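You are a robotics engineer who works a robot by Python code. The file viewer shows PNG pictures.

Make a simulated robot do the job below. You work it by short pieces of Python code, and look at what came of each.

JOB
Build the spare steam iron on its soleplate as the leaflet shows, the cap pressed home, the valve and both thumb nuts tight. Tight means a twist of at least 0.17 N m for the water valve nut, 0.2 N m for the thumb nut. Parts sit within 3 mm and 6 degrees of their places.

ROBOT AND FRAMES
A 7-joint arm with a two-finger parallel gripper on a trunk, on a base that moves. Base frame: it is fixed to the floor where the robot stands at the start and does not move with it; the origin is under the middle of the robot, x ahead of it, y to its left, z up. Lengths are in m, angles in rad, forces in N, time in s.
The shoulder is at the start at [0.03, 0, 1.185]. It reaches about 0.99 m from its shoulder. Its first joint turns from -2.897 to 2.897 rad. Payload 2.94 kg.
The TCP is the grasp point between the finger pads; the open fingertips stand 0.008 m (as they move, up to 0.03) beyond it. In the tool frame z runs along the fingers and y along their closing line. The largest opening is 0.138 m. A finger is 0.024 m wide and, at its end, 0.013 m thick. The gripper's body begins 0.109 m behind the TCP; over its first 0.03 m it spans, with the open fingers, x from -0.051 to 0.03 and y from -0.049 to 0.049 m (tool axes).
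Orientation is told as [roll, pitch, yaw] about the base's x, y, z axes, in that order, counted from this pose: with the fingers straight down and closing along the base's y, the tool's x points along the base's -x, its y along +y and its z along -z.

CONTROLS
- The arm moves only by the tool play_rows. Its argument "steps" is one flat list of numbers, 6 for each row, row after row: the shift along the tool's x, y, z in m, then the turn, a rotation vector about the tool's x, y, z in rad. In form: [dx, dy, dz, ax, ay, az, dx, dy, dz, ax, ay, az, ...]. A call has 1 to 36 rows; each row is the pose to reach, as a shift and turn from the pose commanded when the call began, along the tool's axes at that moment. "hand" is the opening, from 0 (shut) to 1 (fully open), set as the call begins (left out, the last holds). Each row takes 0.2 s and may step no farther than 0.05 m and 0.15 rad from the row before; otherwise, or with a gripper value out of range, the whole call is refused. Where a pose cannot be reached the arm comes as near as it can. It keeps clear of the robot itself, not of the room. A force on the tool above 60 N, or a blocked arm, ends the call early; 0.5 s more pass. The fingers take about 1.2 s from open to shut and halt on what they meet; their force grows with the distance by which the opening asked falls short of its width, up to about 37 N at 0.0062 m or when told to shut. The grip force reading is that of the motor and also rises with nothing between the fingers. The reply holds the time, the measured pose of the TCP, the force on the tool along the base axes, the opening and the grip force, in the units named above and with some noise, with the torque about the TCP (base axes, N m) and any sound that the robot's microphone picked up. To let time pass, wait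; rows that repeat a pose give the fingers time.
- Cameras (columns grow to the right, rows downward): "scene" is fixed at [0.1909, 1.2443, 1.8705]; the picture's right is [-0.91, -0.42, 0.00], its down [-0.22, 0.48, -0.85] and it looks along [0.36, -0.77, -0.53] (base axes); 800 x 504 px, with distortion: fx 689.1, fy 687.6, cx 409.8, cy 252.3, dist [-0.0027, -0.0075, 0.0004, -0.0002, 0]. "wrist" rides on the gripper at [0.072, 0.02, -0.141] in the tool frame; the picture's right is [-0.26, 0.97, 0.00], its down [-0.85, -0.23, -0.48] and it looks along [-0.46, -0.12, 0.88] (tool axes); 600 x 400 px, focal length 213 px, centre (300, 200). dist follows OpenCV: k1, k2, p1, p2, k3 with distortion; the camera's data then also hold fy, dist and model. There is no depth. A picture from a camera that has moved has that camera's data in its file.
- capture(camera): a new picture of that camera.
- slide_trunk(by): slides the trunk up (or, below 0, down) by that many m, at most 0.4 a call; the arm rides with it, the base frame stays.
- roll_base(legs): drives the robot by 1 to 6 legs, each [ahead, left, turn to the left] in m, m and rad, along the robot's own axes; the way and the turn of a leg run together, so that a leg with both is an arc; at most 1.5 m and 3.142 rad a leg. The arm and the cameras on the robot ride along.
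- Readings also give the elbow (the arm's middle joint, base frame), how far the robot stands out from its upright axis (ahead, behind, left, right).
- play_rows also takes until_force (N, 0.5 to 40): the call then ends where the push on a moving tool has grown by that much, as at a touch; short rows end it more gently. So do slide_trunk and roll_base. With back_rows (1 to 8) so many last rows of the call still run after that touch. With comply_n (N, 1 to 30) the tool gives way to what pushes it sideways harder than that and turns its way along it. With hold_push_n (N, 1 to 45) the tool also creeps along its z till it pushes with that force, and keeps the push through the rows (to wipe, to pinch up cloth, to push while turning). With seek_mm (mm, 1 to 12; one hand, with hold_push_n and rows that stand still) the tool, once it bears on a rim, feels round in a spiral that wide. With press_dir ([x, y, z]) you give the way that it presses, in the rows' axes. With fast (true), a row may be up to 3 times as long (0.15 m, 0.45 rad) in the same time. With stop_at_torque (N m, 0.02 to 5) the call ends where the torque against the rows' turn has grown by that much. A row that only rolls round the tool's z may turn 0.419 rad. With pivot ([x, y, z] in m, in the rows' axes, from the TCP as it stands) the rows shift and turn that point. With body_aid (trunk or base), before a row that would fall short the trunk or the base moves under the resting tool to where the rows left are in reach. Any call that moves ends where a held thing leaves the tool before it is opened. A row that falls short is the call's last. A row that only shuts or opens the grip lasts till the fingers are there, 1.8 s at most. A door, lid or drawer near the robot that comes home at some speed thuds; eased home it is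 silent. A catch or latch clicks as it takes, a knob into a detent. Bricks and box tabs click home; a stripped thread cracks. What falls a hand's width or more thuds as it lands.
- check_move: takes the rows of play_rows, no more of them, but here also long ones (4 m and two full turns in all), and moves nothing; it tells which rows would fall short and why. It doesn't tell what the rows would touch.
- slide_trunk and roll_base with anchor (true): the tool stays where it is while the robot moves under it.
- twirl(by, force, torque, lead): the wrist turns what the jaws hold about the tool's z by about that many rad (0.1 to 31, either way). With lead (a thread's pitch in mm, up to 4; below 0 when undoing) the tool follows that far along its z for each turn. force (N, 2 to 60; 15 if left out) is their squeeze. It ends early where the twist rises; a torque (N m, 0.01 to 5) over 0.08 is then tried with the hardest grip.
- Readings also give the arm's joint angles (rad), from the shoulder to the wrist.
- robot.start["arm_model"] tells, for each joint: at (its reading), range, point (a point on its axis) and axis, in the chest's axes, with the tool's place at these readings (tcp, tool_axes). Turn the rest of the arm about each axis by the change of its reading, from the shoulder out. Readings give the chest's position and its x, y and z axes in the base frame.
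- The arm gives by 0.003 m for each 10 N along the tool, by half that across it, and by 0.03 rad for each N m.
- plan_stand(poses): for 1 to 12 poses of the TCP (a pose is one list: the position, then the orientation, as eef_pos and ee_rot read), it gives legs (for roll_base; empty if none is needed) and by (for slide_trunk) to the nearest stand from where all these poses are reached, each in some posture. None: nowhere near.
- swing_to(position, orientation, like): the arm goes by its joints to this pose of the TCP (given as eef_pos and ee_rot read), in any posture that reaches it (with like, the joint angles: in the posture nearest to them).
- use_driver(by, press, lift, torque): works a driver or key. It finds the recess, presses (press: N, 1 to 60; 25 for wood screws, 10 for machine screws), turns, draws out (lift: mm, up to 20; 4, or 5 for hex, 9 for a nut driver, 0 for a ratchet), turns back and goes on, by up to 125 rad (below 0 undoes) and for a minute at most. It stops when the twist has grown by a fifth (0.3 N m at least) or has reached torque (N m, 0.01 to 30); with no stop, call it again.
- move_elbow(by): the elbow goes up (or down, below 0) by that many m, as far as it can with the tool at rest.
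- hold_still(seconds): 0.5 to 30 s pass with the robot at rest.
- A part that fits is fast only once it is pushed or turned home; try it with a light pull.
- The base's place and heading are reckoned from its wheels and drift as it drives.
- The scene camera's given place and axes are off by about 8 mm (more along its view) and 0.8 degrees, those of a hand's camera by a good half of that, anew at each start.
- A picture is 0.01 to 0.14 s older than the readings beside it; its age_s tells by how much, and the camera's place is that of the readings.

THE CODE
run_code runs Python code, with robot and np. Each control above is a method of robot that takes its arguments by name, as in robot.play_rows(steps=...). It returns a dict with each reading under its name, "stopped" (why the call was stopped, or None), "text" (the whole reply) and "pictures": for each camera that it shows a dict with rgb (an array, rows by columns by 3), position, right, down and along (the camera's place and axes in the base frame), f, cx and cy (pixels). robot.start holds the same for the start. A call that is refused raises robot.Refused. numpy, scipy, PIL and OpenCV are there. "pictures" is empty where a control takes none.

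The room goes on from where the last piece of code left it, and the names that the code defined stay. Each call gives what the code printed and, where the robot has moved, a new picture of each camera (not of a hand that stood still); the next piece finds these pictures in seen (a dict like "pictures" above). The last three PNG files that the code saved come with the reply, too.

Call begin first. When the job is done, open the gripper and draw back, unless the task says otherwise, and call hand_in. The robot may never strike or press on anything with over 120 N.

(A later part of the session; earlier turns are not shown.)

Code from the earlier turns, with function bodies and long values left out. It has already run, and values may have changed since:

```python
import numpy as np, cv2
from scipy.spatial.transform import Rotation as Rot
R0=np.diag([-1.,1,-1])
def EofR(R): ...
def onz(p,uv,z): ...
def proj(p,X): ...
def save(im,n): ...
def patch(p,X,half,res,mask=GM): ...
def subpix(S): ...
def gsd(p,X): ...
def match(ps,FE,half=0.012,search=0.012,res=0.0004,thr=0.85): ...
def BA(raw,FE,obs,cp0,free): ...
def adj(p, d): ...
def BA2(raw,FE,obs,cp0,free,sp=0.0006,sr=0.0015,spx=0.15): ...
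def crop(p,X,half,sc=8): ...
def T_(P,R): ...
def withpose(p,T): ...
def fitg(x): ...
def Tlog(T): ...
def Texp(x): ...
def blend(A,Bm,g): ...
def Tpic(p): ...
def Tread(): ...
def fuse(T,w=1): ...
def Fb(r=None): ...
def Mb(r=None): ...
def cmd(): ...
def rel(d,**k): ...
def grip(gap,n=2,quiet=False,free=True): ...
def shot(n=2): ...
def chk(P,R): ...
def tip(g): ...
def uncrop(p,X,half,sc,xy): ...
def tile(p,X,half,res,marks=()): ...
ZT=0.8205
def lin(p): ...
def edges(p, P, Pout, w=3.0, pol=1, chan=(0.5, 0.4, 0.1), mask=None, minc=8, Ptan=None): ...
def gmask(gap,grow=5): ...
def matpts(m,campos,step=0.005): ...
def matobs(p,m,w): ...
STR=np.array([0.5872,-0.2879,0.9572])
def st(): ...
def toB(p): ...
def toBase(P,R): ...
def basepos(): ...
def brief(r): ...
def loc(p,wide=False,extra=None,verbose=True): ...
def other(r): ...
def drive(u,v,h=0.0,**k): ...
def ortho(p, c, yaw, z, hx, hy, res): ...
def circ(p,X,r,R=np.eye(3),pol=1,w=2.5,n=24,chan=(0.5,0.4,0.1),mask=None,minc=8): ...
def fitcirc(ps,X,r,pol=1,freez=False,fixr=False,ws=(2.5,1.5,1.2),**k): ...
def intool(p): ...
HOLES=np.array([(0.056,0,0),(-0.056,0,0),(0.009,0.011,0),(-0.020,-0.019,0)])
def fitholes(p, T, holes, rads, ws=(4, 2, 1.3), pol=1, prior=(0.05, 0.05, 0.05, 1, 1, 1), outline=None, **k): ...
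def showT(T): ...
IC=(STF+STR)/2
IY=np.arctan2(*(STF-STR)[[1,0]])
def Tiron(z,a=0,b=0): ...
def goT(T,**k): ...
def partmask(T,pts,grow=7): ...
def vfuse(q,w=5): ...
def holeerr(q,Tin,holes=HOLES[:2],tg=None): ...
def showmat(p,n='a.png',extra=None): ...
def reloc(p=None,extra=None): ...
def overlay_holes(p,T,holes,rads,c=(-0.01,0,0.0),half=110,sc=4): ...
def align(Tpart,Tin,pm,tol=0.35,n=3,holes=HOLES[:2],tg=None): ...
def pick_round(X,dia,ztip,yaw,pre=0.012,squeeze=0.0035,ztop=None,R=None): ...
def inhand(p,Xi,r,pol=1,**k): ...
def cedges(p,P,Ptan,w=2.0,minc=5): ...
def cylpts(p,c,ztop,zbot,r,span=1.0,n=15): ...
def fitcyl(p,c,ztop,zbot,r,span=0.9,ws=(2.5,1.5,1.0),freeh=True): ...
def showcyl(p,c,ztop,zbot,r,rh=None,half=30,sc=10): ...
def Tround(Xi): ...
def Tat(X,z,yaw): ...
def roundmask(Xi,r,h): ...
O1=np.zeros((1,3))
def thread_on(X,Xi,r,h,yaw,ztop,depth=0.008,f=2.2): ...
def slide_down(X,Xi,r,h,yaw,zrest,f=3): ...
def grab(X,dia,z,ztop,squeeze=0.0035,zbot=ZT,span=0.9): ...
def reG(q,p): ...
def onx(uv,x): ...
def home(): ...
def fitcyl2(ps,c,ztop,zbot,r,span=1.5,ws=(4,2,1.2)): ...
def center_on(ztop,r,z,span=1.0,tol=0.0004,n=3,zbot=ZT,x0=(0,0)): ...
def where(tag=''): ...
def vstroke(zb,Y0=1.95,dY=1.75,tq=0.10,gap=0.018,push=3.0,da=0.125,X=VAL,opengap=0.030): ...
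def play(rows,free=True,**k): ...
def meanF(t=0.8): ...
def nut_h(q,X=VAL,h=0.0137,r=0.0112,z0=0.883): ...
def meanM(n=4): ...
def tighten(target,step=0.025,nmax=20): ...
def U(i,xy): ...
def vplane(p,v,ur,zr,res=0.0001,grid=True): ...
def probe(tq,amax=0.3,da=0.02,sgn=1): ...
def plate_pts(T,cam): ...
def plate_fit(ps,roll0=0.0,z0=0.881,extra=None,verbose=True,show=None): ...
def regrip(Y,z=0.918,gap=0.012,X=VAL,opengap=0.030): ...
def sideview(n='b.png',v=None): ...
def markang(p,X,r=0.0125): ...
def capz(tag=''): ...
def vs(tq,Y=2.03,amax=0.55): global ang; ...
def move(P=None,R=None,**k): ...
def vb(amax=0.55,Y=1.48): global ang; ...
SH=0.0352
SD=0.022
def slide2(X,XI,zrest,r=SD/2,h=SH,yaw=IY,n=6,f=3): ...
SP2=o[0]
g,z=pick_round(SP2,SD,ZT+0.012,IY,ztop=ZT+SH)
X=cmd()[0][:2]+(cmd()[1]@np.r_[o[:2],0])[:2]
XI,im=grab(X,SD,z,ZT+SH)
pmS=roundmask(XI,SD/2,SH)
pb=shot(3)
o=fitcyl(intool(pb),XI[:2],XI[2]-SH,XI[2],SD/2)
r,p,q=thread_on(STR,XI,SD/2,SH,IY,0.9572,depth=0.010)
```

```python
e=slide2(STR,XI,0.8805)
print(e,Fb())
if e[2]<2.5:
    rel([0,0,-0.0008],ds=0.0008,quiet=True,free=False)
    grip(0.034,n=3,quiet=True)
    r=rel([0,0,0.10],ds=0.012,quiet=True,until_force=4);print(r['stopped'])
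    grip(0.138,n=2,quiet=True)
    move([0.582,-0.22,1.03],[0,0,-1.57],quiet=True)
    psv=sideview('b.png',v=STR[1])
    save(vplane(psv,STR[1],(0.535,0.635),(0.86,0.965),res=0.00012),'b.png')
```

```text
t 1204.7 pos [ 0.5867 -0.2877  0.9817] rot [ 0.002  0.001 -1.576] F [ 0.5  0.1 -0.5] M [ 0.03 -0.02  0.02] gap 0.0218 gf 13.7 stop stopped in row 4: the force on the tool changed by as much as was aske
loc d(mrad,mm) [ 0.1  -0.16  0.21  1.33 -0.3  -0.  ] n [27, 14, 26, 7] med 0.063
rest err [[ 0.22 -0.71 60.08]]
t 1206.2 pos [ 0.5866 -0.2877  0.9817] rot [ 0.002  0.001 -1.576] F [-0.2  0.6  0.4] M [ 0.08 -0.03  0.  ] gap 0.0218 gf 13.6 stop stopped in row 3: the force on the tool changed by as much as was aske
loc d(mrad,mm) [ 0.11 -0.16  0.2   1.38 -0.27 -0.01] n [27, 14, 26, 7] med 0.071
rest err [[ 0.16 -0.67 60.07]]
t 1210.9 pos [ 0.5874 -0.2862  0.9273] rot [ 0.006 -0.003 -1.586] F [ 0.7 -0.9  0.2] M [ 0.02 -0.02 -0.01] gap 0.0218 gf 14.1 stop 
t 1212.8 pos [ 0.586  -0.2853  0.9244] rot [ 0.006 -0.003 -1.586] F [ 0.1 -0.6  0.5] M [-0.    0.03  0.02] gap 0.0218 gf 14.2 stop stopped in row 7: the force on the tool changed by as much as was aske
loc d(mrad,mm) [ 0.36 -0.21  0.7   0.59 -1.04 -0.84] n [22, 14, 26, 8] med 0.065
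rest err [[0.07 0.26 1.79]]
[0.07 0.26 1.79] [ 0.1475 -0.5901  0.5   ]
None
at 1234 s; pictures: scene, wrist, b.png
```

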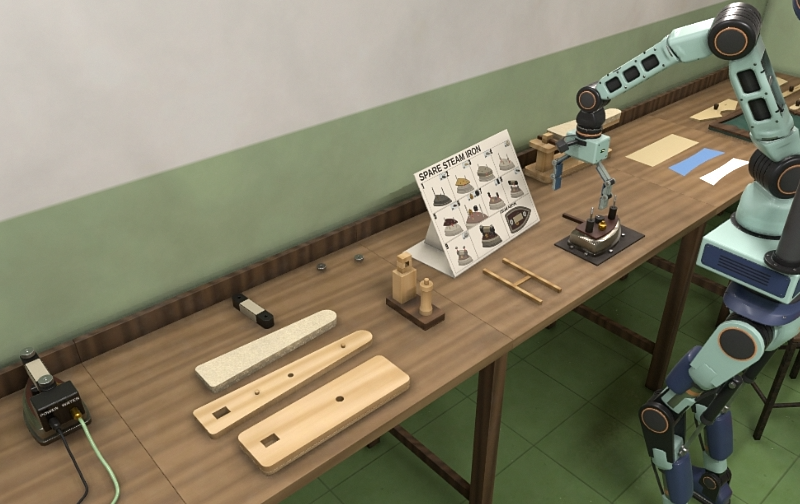

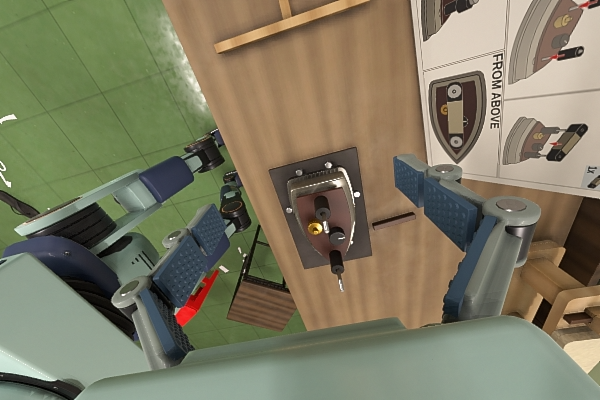

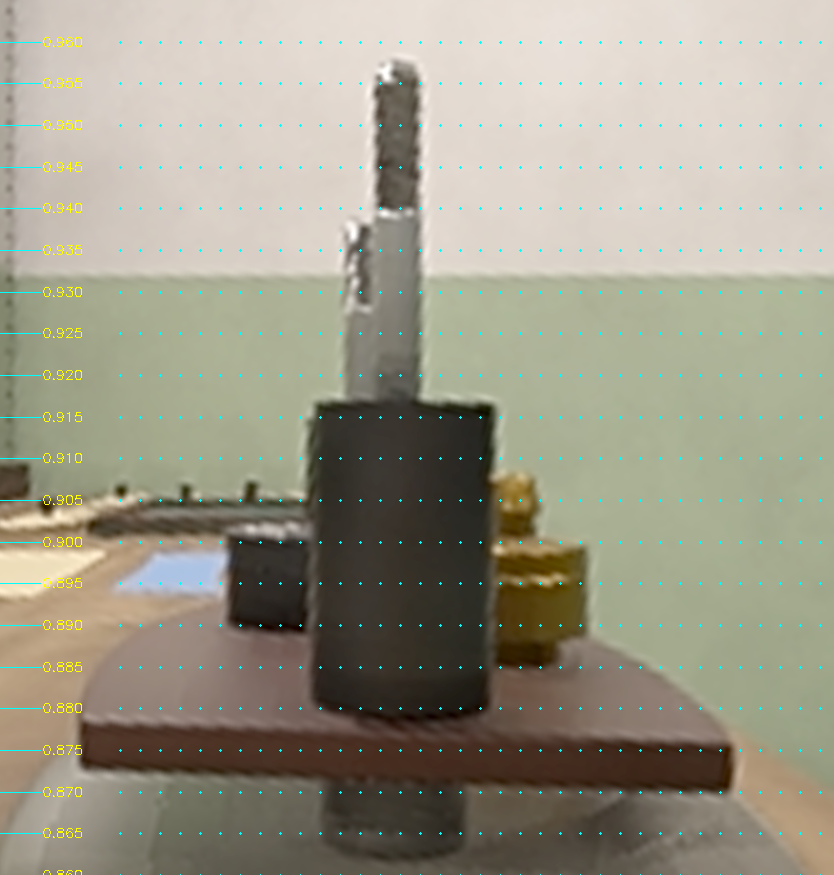

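```python
grip(0.07,n=2,quiet=True)
move([0.58,-0.25,1.10],[0,0,0],quiet=True)
home()
drive(0.14,0.63)
drive(0.30,0.63)
move([0.90,0.57,1.05],[0,0,0],quiet=True,hold=2)
p1=shot(3)
save(crop(p1,np.r_[0.975,0.57,0.84],100,5),'a.png')
print(HOLES,O1)
```

```text
t 1248.2 pos [0.5748 0.6138 1.1196] rot [0.    0.    0.002] F [0.4 0.2 0.7] M [-0.03 -0.   -0.01] gap 0.0703 gf 0.1 stop 
base [ 0.1366  0.6126  1.1962 -0.0015] elbow [0.488, 0.4792, 1.545] q [-0.414, 0.18, -0.457, 1.96, 0.094, 1.021, -0.087] out [0.489, 0.283, 0.283, 0.283] trunk [-0.417, 0.037]
drive took 8.9 for 0.999
t 1249.9 pos [0.7346 0.6305 1.1198] rot [0.    0.    0.004] F [ 0.6  0.1 -0.2] M [0.02 0.01 0.06] gap 0.0703 gf 0.1 stop 
base [0.2972 0.6299 1.1965 0.0014] elbow [0.6426, 0.4339, 1.5441] q [-0.414, 0.18, -0.457, 1.96, 0.094, 1.021, -0.087] out [0.49, 0.283, 0.283, 0.283] trunk [-0.417, 0.037]
drive took 1.7 for 0.164
[[ 0.056  0.     0.   ]
 [-0.056  0.     0.   ]
 [ 0.009  0.011  0.   ]
 [-0.02  -0.019  0.   ]] [[0. 0. 0.]]
at 1252 s; pictures: scene, wrist, a.png
```

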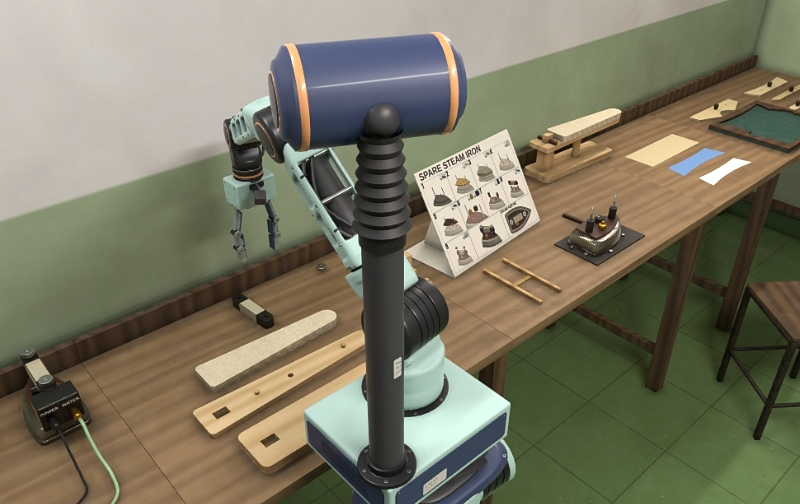

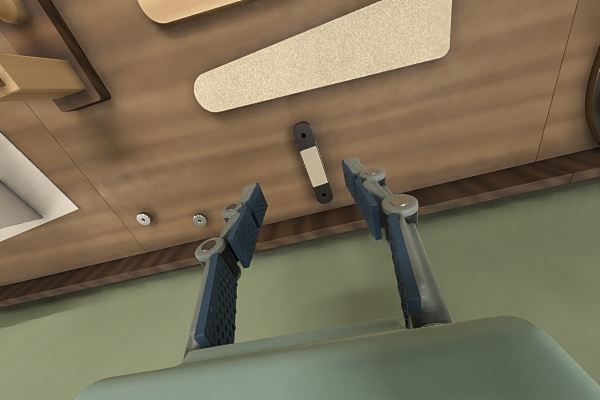

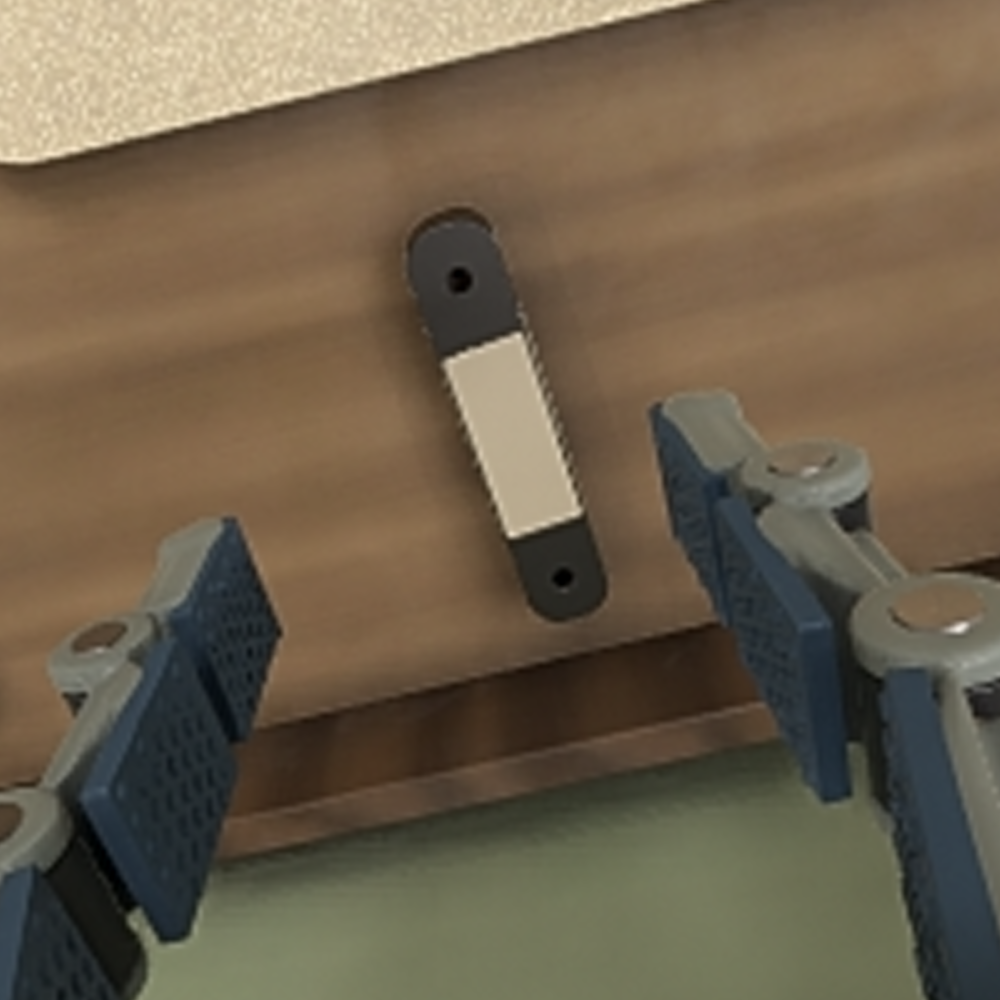

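```python
u0=proj(p1,np.r_[0.975,0.57,0.84])-100
h1=u0+np.array([460,280])/5;h2=u0+np.array([563,577])/5
for z in (0.84,0.8465,0.853): 
    a_,b_=onz(p1,h1,z),onz(p1,h2,z);print(z,a_,b_,np.linalg.norm(a_-b_))
a_,b_=onz(p1,h1,0.8465),onz(p1,h2,0.8465)
HC=(a_+b_)/2;HY=np.arctan2(*(b_-a_)[[1,0]]);print(HC,HY)
print(chk([HC[0],HC[1],0.86],[0,0,HY])[:300])
move([HC[0]-0.03,HC[1]+0.05,0.96],[0,0,HY],quiet=True,hold=2);p2=shot(3)
move([HC[0],HC[1],0.93],[0,0,HY],quiet=True,hold=2);p3=shot(3)
save(np.hstack([crop(p2,HC,110,4),crop(p3,HC,110,4)]),'a.png')
```

```text
0.84 [0.8978 0.5758 0.84  ] [1.0109 0.585  0.84  ] 0.11351190480905854
0.8465 [0.8964 0.5761 0.8465] [1.0075 0.585  0.8465] 0.11139127635755738
0.853 [0.8951 0.5763 0.853 ] [1.004  0.5851 0.853 ] 0.1092706479060561
[0.9519 0.5805 0.8465] 0.0807461058999394
every row is in reach
at 1254 s; pictures: scene, wrist, a.png
```

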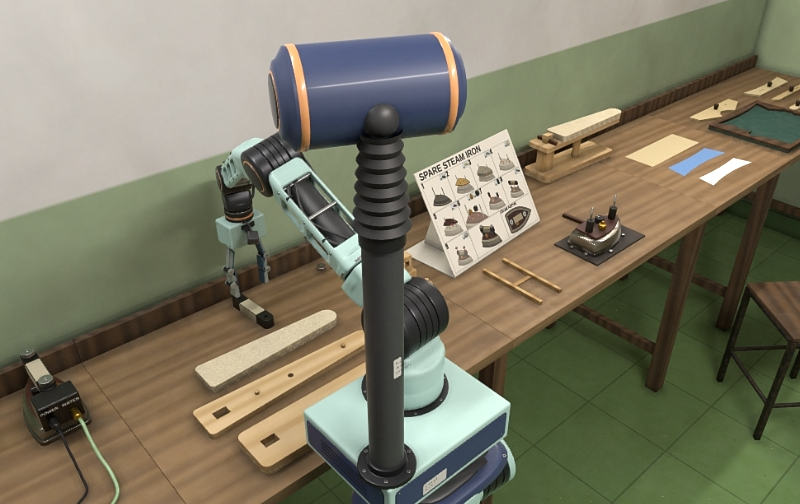

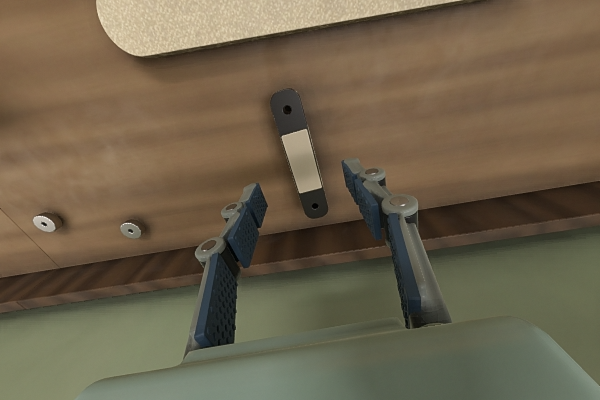

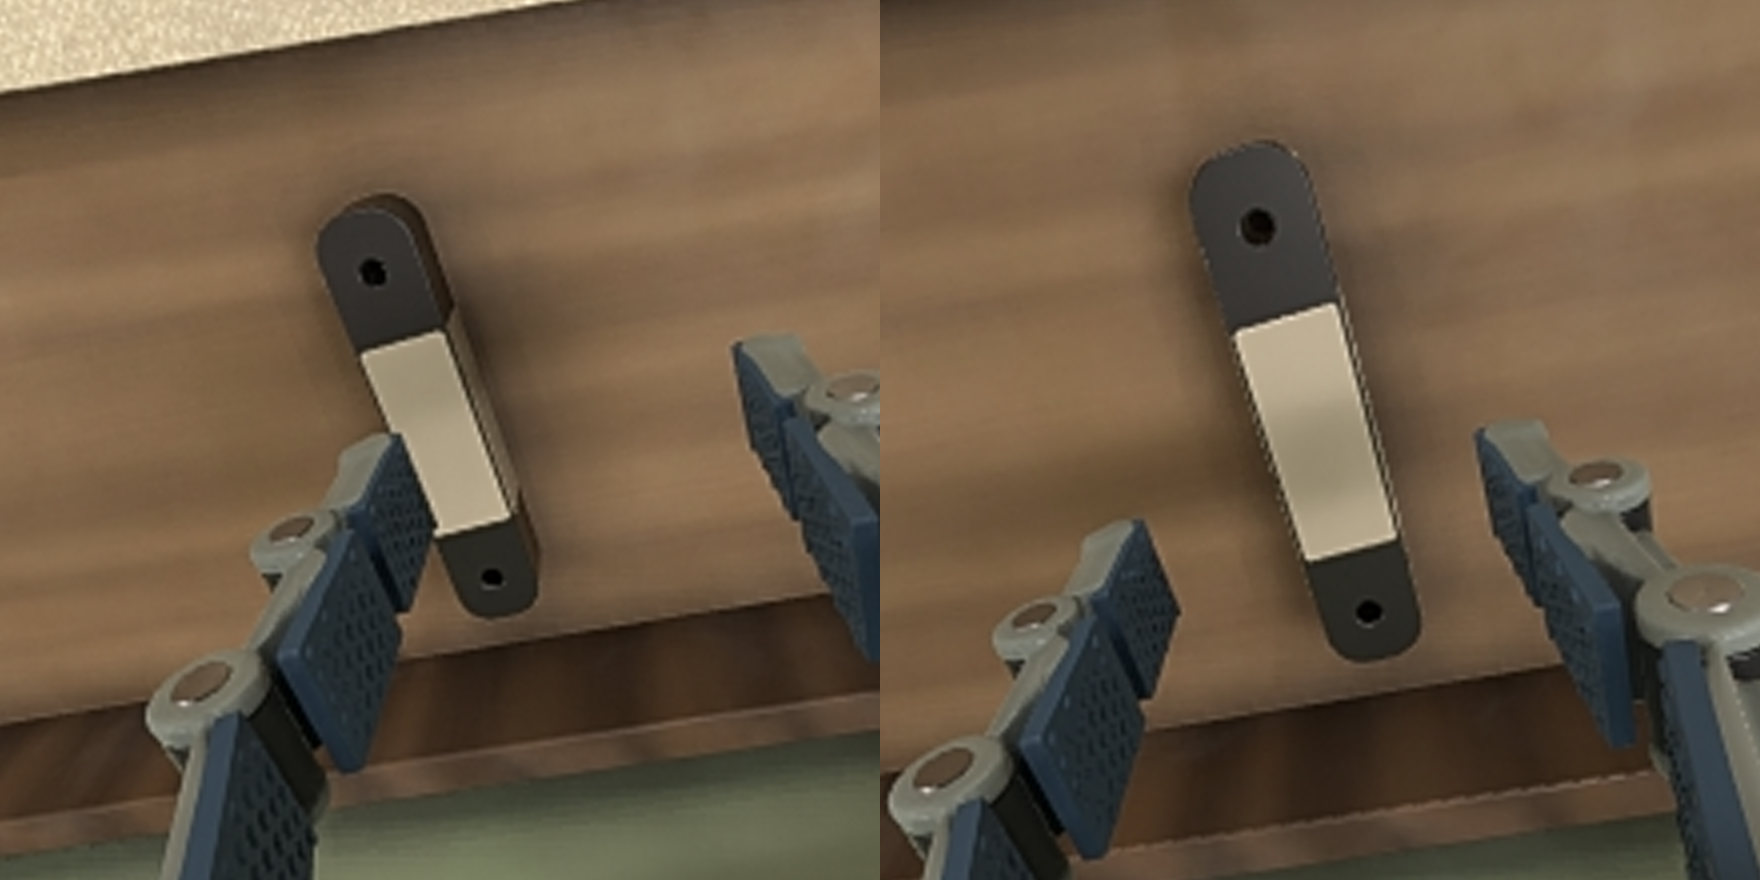

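```python
Th=Tat(HC,0.8455,HY)
for p in (p2,p3):
    T,rr,med,n=fitholes(p,Th,HOLES[:2],[0.0037,0.0037],prior=(0.01,0.01,0.01,0.001,0.001,0.1),minc=4)
    print(T[:3,3],Rot.from_matrix(T[:3,:3]).as_rotvec(),rr,med,n)
Th=T
im=ortho(p3,Th[:3,3],np.arctan2(Th[1,0],Th[0,0]),Th[2,3],0.09,0.03,0.0002)[0].copy()
for b in (-0.015,0.015): cv2.line(im,(int((0.03-b)/0.0002),0),(int((0.03-b)/0.0002),im.shape[0]),(0,255,0),1)
im2=ortho(p2,Th[:3,3],np.arctan2(Th[1,0],Th[0,0]),Th[2,3],0.09,0.03,0.0002)[0].copy()
save(np.hstack([im,im2]),'a.png')
```

```text
[0.9522 0.5795 0.8446] [-0.      0.      0.0843] [0.0034 0.0038] 0.07377786750001747 [24, 24]
[0.9526 0.5802 0.845 ] [-0.      0.      0.0846] [0.0037 0.0041] 0.06635644023545544 [24, 24]
at 1254 s; pictures: a.png
```

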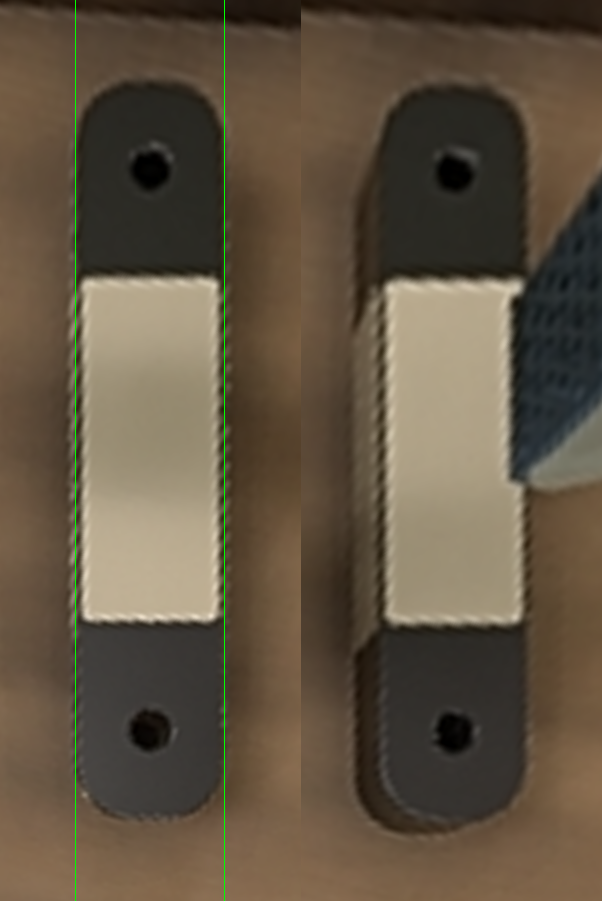

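```python
HH=0.0243
HC=Th[:3,3].copy();HY=np.arctan2(Th[1,0],Th[0,0])
grip(0.044,n=2,quiet=True)
move([HC[0],HC[1],0.885],[0,0,HY],quiet=True,hold=2,ds=0.012)
def hand_fit(p,T0,free=False):
    return fitholes(intool(p),T0,HOLES[:2],[0.0037,0.0037],prior=(0.01,0.01,0.003,0.001,0.001,0.1) if not free else (0.01,0.01,0.003,0.001,0.02,0.1),minc=4)
for i in range(2):
    pb=shot(3);zt=0.5*(pb['tcp'][2]+cmd()[0][2])
    T,rr,med,n=hand_fit(pb,T_([0,0,zt-ZT-HH],R0.copy()));print(showT(T),rr,med,n,zt-ZT-HH)
    Tw=T_(*cmd())@T;HC=Tw[:3,3];HY=np.arctan2(Tw[1,0],Tw[0,0])
    move([HC[0],HC[1],0.885 if i==0 else 0.855],[0,0,HY],quiet=True,hold=2,free=False,ds=0.004,until_force=3)
r=grip(0.023,n=4)
pb=shot(3);zt=0.5*(pb['tcp'][2]+cmd()[0][2])
T,rr,med,n=hand_fit(pb,T_([0,0,zt-ZT-HH],R0.copy()));print(showT(T),rr,med,n,zt-ZT-HH,EofR(pb['R']))
r=rel([0,0,0.04],ds=0.006,hold=2)
pc=shot(3)
T2,rr,med,n=hand_fit(pc,T);print(showT(T2),rr,med,n)
save(np.hstack([overlay_holes(pb,T,HOLES[:2],rr),overlay_holes(pc,T2,HOLES[:2],rr)]),'a.png')
```

```text
[ 0.94  0.7  39.76 -0.    0.    0.33] [0.0036 0.0041] 0.08045881207285346 [24, 24] 0.039507597370900246
[ 0.24 -0.17 39.8   0.    0.   -0.21] [0.0037 0.0041] 0.07466761333544204 [24, 24] 0.040295712133588055
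t 1260.8 pos [0.9536 0.5817 0.8569] rot [0.003 0.001 0.087] F [ 0.  -0.5 -0.3] M [-0.    0.11 -0.03] gap 0.0299 gf 36.3 stop 
[-0.13 -0.14 10.18  0.    0.   -0.13] [0.0037 0.0042] 0.09985599716617923 [24, 23] 0.011207619227702848 [0.0025 0.0004 0.0878]
t 1262.7 pos [0.9518 0.58   0.8968] rot [0.003 0.001 0.087] F [ 0.3  0.5 -2.1] M [ 0.03 -0.01  0.  ] gap 0.0299 gf 35.8 stop 
[ 0.11  0.04  9.91  0.    0.   -0.28] [0.0037 0.0044] 0.09244387867791676 [24, 24]
at 1263 s; pictures: scene, wrist, a.png
```

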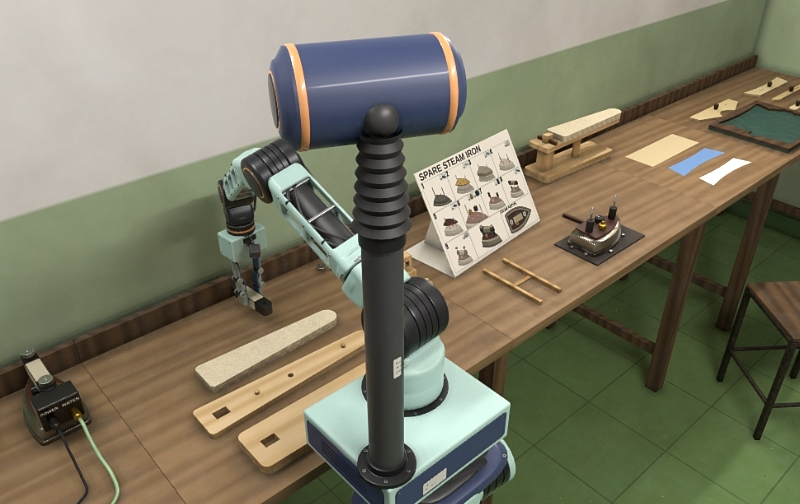

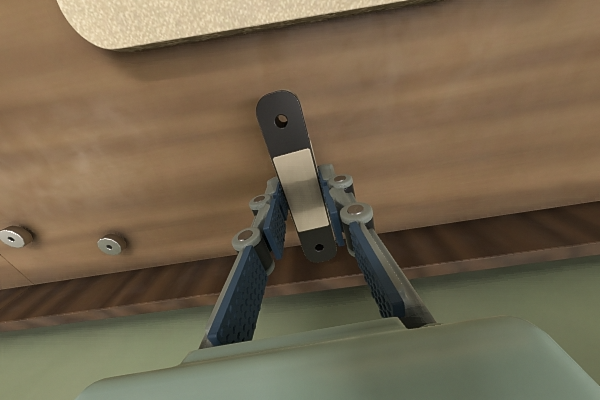

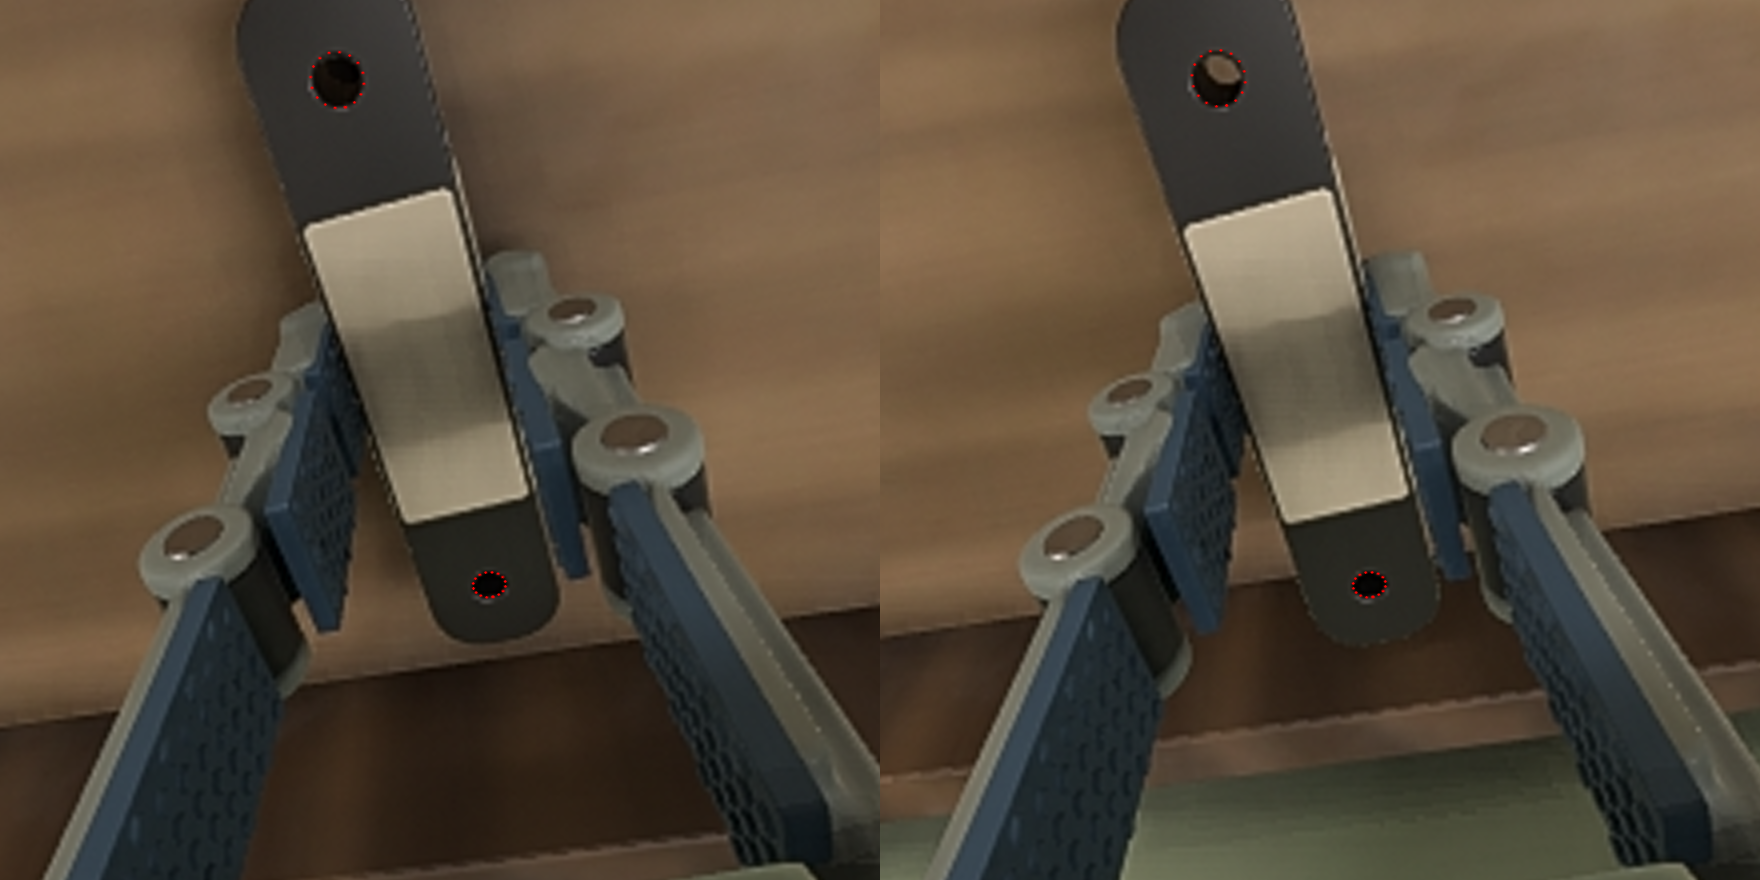

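```python
TH_top=T.copy()
TinH=T@T_([0,0,-HH],np.eye(3))
print([onz(p3,np.array(u),ZT+0.01).round(4) for u in [(46,223),(131,229)]])
pmH=partmask(TinH,[(a,b,z) for a in(-0.075,0.075) for b in(-0.016,0.016) for z in(0,HH)])
move([0.90,0.59,1.05],quiet=True)
home()
drive(0.14,0.63)
drive(0.14,-0.385)
move([0.585,-0.39,1.06],[0,0,IY],quiet=True,hold=2)
q=reloc(None,pmH)
q=loc(shot(2),extra=pmH)
print(basepos())
pc=shot(3);T2,rr,med,n=hand_fit(pc,T);print(showT(T2),rr,med,n)
```

```text
[array([0.9733, 0.2282, 0.8305]), array([1.0044, 0.3332, 0.8305])]
t 1268.0 pos [0.5843 0.6307 1.1194] rot [0.004 0.003 0.003] F [ 0.4 -0.8 -1.7] M [-0.02 -0.01  0.  ] gap 0.0299 gf 36.1 stop 
base [0.1427 0.6316 1.196  0.0011] elbow [0.5047, 0.4909, 1.5437] q [-0.38, 0.188, -0.429, 1.946, 0.096, 1.028, -0.094] out [0.493, 0.283, 0.283, 0.283] trunk [-0.417, 0.037]
drive took 1.7 for 0.158
t 1277.1 pos [ 0.5861 -0.3656  1.1205] rot [0.004 0.005 0.015] F [ 0.4 -0.7 -0.9] M [ 0.   -0.01 -0.04] gap 0.0299 gf 36.0 stop 
base [ 0.1456 -0.3702  1.1972  0.0109] elbow [0.1138, -0.4261, 1.5431] q [-0.38, 0.188, -0.429, 1.948, 0.096, 1.028, -0.094] out [0.493, 0.283, 0.283, 0.283] trunk [-0.417, 0.037]
drive took 9.1 for 1.017
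loc d(mrad,mm) [-0.1  -0.01 -7.86 -2.61 -9.53 -0.19] n [42, 30, 19, 0] med 0.062
loc d(mrad,mm) [-0.09 -0.01 -0.01 -0.    0.   -0.18] n [42, 30, 19, 0] med 0.062
[ 0.1431 -0.3758  1.1972  0.003 ]
[ 0.08  0.05  9.8   0.    0.   -0.17] [0.0038 0.0045] 0.10093308341288616 [24, 16]
at 1280 s; pictures: scene, wrist
```

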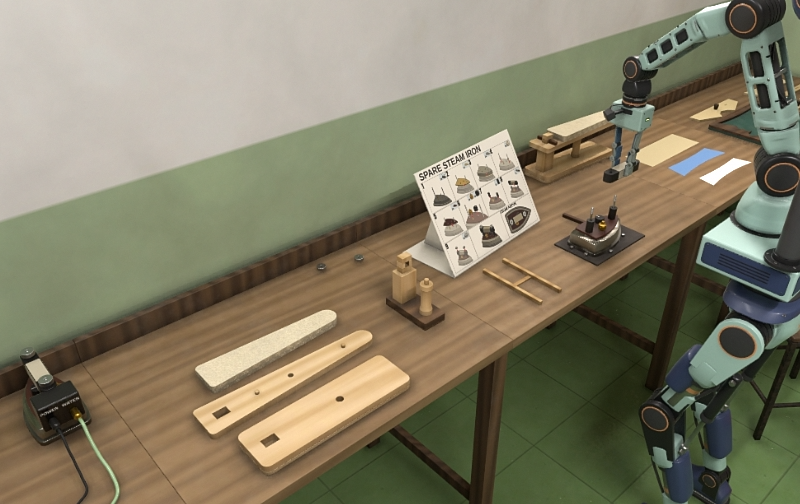

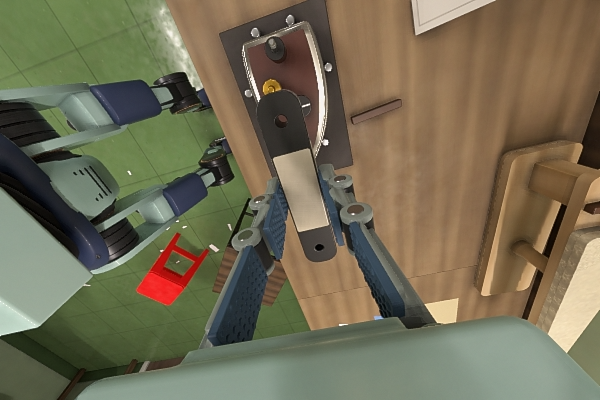

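```python
Ti=np.linalg.inv(TinH)
goT(Tiron(0.985)@Ti,quiet=True,ds=0.02)
goT(Tiron(0.9605)@Ti,quiet=True,ds=0.006,hold=2)
q=align(Tiron(0.9605),TinH,pmH,tol=0.4)
r=goT(Tiron(0.947)@Ti,ds=0.0007,until_force=2.5,free=False)
p=shot(2);q=loc(p,extra=pmH);print(holeerr(q,TinH))
save(crop(p,np.r_[IC[:2],0.97],110,4),'a.png')
```

```text
loc d(mrad,mm) [-0.3  -0.19  0.64  0.62 -0.93 -0.43] n [34, 25, 26, 0] med 0.055
   err [[0.98, -0.87, 0.31], [1.66, -0.87, -0.21]]
loc d(mrad,mm) [-0.31 -0.08  0.61  0.15 -0.44  0.35] n [34, 25, 26, 0] med 0.068
   err [[0.25, 0.42, -0.86], [-0.06, 0.42, -0.63]]
loc d(mrad,mm) [-0.18 -0.08  0.53  1.39 -0.16  0.57] n [35, 25, 26, 0] med 0.05
   err [[-0.3, -0.09, 0.31], [-0.58, -0.09, 0.42]]
t 1288.8 pos [ 0.5866 -0.3415  0.9804] rot [-0.002  0.002 -1.574] F [ 0.2  0.4 -1.2] M [-0.01  0.03 -0.01] gap 0.0299 gf 36.3 stop 
loc d(mrad,mm) [-0.12 -0.11  0.58  0.93 -0.93  0.7 ] n [34, 24, 26, 0] med 0.053
[[  0.59   0.35 -10.37]
 [  0.33   0.35 -10.33]]
at 1289 s; pictures: scene, wrist, a.png
```

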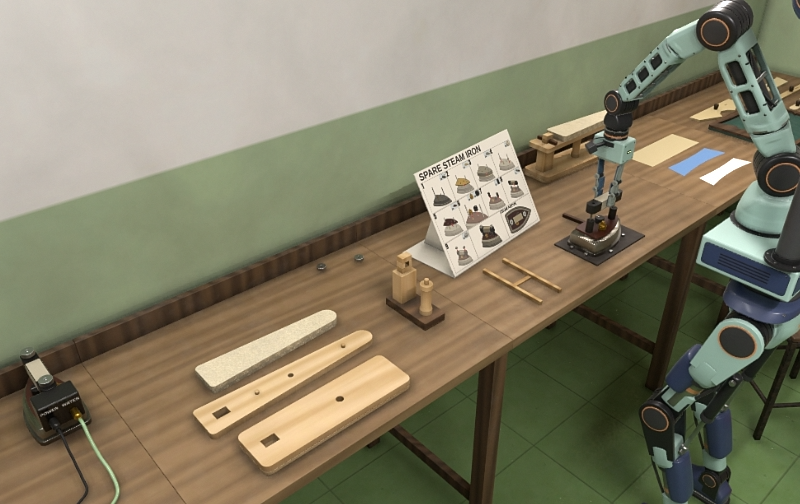

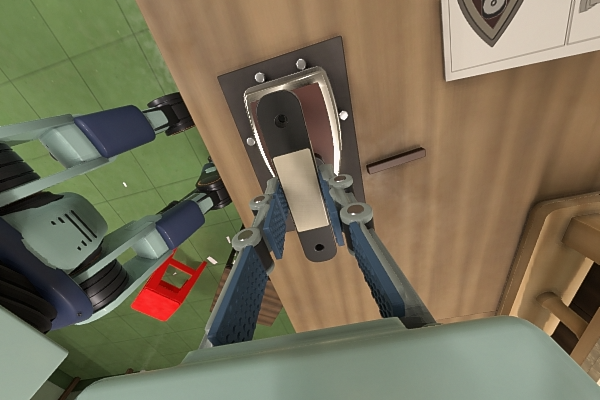

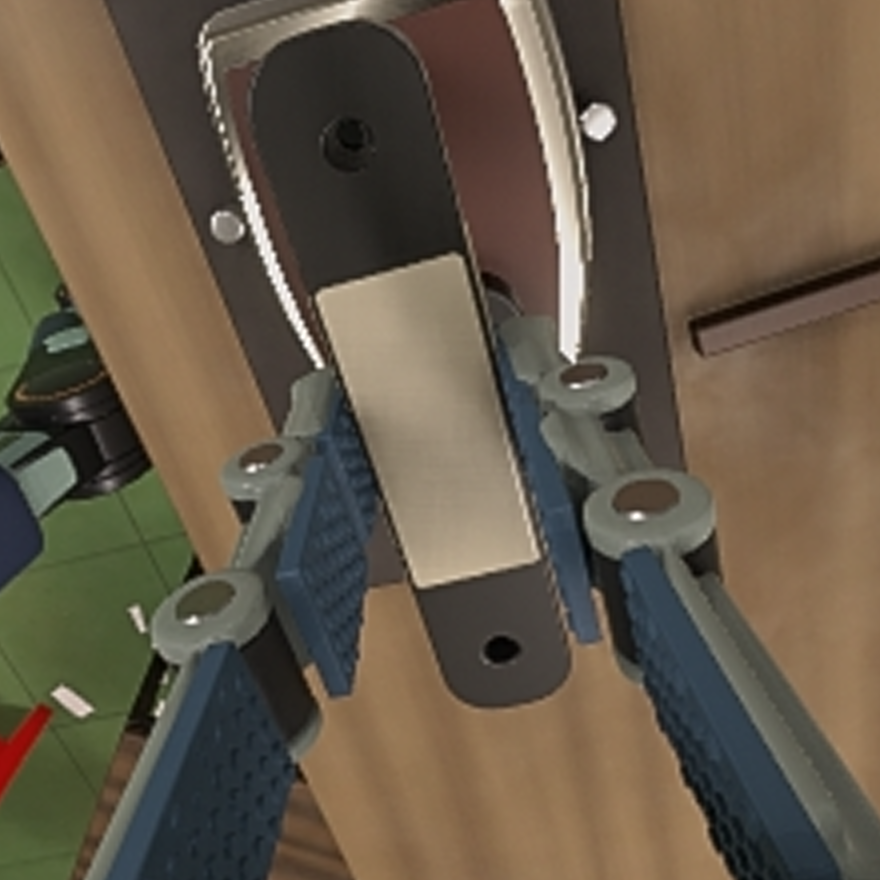

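```python
for i in range(6):
    q=loc(shot(2),extra=pmH,verbose=False);vfuse(q,6)
    zc=(T_(q['tcp'],q['R'])@TinH)[2,3]
    goT(Tiron(zc+0.0007)@Ti,quiet=True,free=False,hold=1)
    r=goT(Tiron(0.921)@Ti,ds=0.0015,until_force=3,free=False)
    if not r['stopped']: r=goT(Tiron(0.912)@Ti,ds=0.0008,until_force=3,free=False)
    p=shot(2);q=loc(p,extra=pmH,verbose=False);e=holeerr(q,TinH);print(e,'bottom z',0.9572+e[:,2].mean()/1000)
    if 0.9572+e[:,2].mean()/1000<0.919: break
save(crop(p,np.r_[IC[:2],0.94],110,4),'a.png')
```

```text
t 1293.4 pos [ 0.5854 -0.3431  0.955 ] rot [-0.002  0.002 -1.574] F [-0.3  0.1 -1.2] M [0.01 0.   0.03] gap 0.0299 gf 35.5 stop 
t 1295.2 pos [ 0.5853 -0.3437  0.9541] rot [-0.001 -0.002 -1.574] F [-0.1  0.5  0.8] M [-0.02  0.   -0.01] gap 0.0299 gf 36.2 stop stopped in row 6: the force on the tool changed by as much as was aske
[[  0.15  -0.25 -38.44]
 [ -0.11  -0.25 -38.65]] bottom z 0.918655
at 1295 s; pictures: scene, wrist, a.png
```

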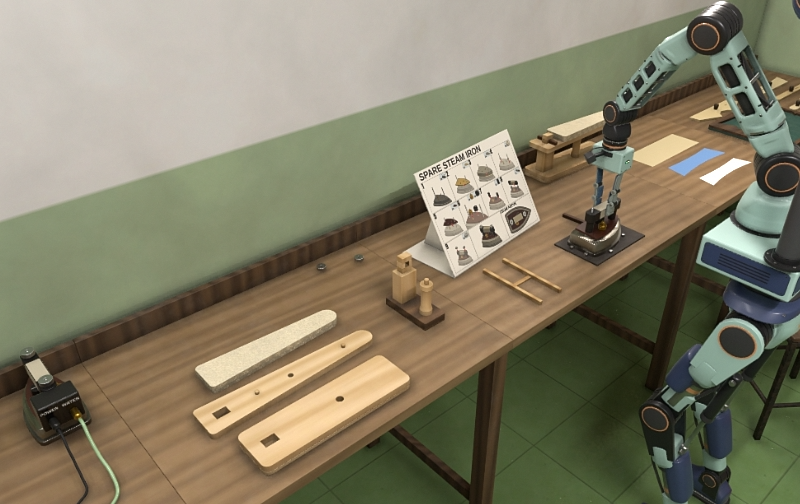

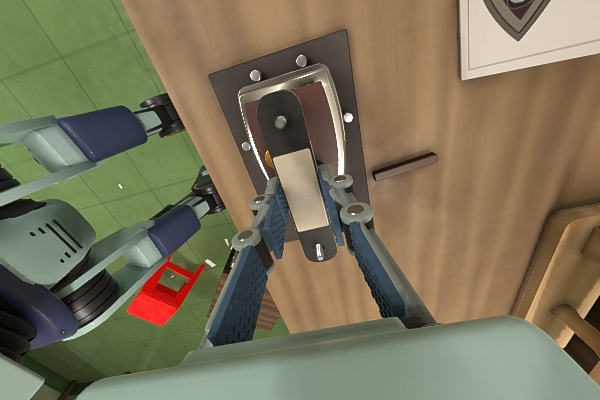

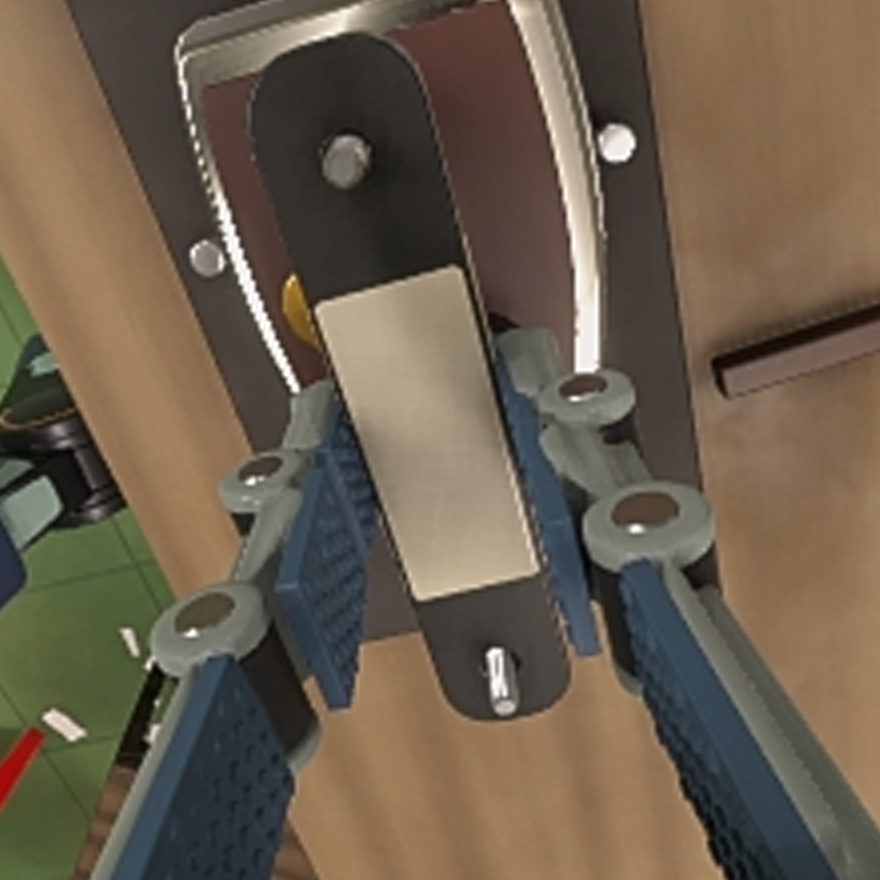

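```python
grip(0.046,n=3,quiet=True)
r=rel([0,0,0.09],ds=0.012,quiet=True,until_force=4);print(r['stopped'])
grip(0.138,n=2,quiet=True)
def sideview2(v=STR[1],n='b.png',vv=-0.265):
    move([0.582,-0.20,1.03],[0,0,-1.57],quiet=True)
    move([0.582,-0.20,0.95],[0,-1.0,-1.57],quiet=True,ds=0.015,da=0.08)
    r=move([0.582,vv,0.91],ds=0.006,until_force=3,quiet=True)
    if r['stopped']: print('touch')
    p=loc(shot(6),verbose=False)
    save(vplane(p,v,(0.535,0.635),(0.86,0.975),res=0.00012),n)
    move([0.582,-0.19,0.96],ds=0.012,quiet=True)
    move([0.58,-0.18,1.03],[0,0,-1.57],ds=0.02,da=0.1,quiet=True)
    return p
psv=sideview2()
```

```text
None
at 1315 s; pictures: scene, wrist, b.png
```

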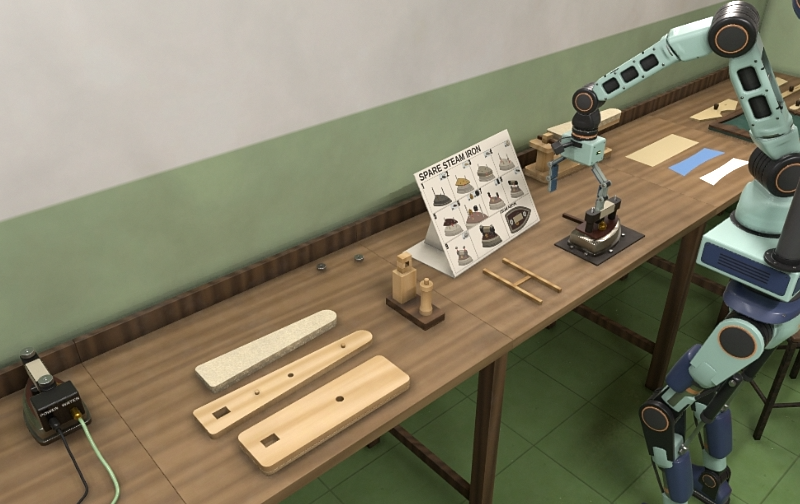

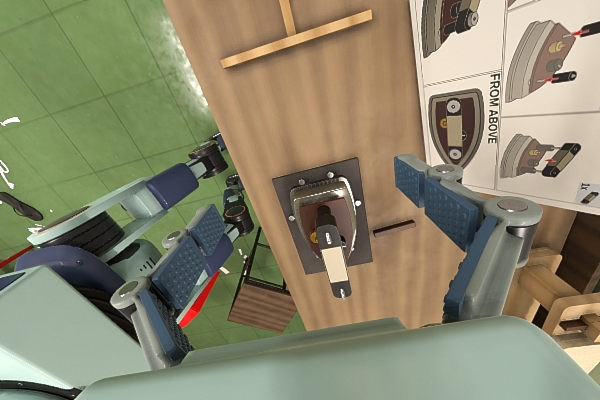

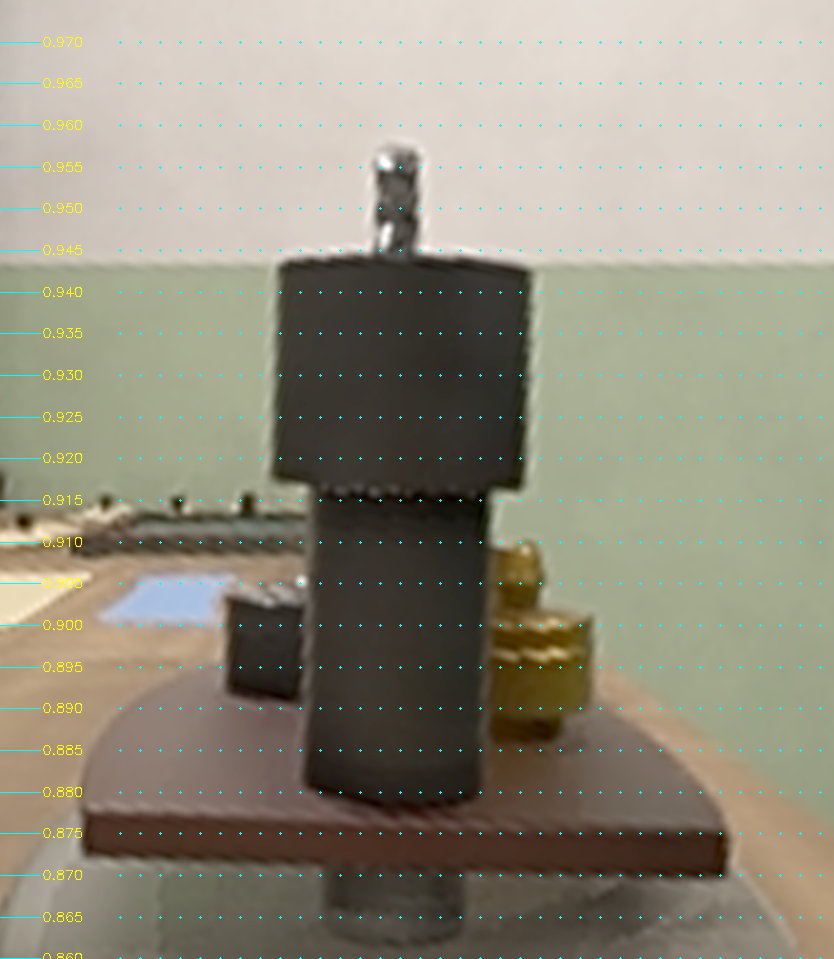

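```python
grip(0.06,n=2,quiet=True)
move([0.58,-0.25,1.10],[0,0,0],quiet=True)
home()
drive(0.14,0.50)
drive(0.31,0.49)
print(chk([1.0,0.33,0.855],[0,0,0])[:300]);print(chk([0.97,0.23,0.855],[0,0,0])[:300])
move([0.88,0.40,1.10],[0,0,0],quiet=True)
move([0.93,0.33,0.98],[0,0,0],quiet=True,hold=2,ds=0.02)
p1=shot(3)
save(crop(p1,np.r_[0.99,0.28,0.83],110,4),'a.png')
```

```text
t 1328.4 pos [0.5794 0.4819 1.1211] rot [ 0.001 -0.003  0.008] F [-0.4 -0.3 -0.5] M [-0.04 -0.01  0.  ] gap 0.0599 gf 0.0 stop 
base [0.1394 0.4795 1.1967 0.0101] elbow [0.4347, 0.3595, 1.5457] q [-0.333, 0.176, -0.374, 1.957, 0.075, 1.019, -0.07] out [0.49, 0.283, 0.283, 0.283] trunk [-0.417, 0.037]
drive took 7.8 for 0.876
t 1330.1 pos [0.7465 0.4868 1.1207] rot [ 0.    -0.002 -0.003] F [ 1.2 -0.2  0. ] M [ 0.03  0.01 -0.03] gap 0.0599 gf 0.0 stop 
base [ 0.3063  0.4879  1.196  -0.0004] elbow [0.5918, 0.304, 1.5406] q [-0.333, 0.176, -0.374, 1.957, 0.075, 1.019, -0.072] out [0.491, 0.283, 0.283, 0.283] trunk [-0.417, 0.037]
drive took 1.7 for 0.171
every row is in reach
every row is in reach
at 1334 s; pictures: scene, wrist, a.png
```

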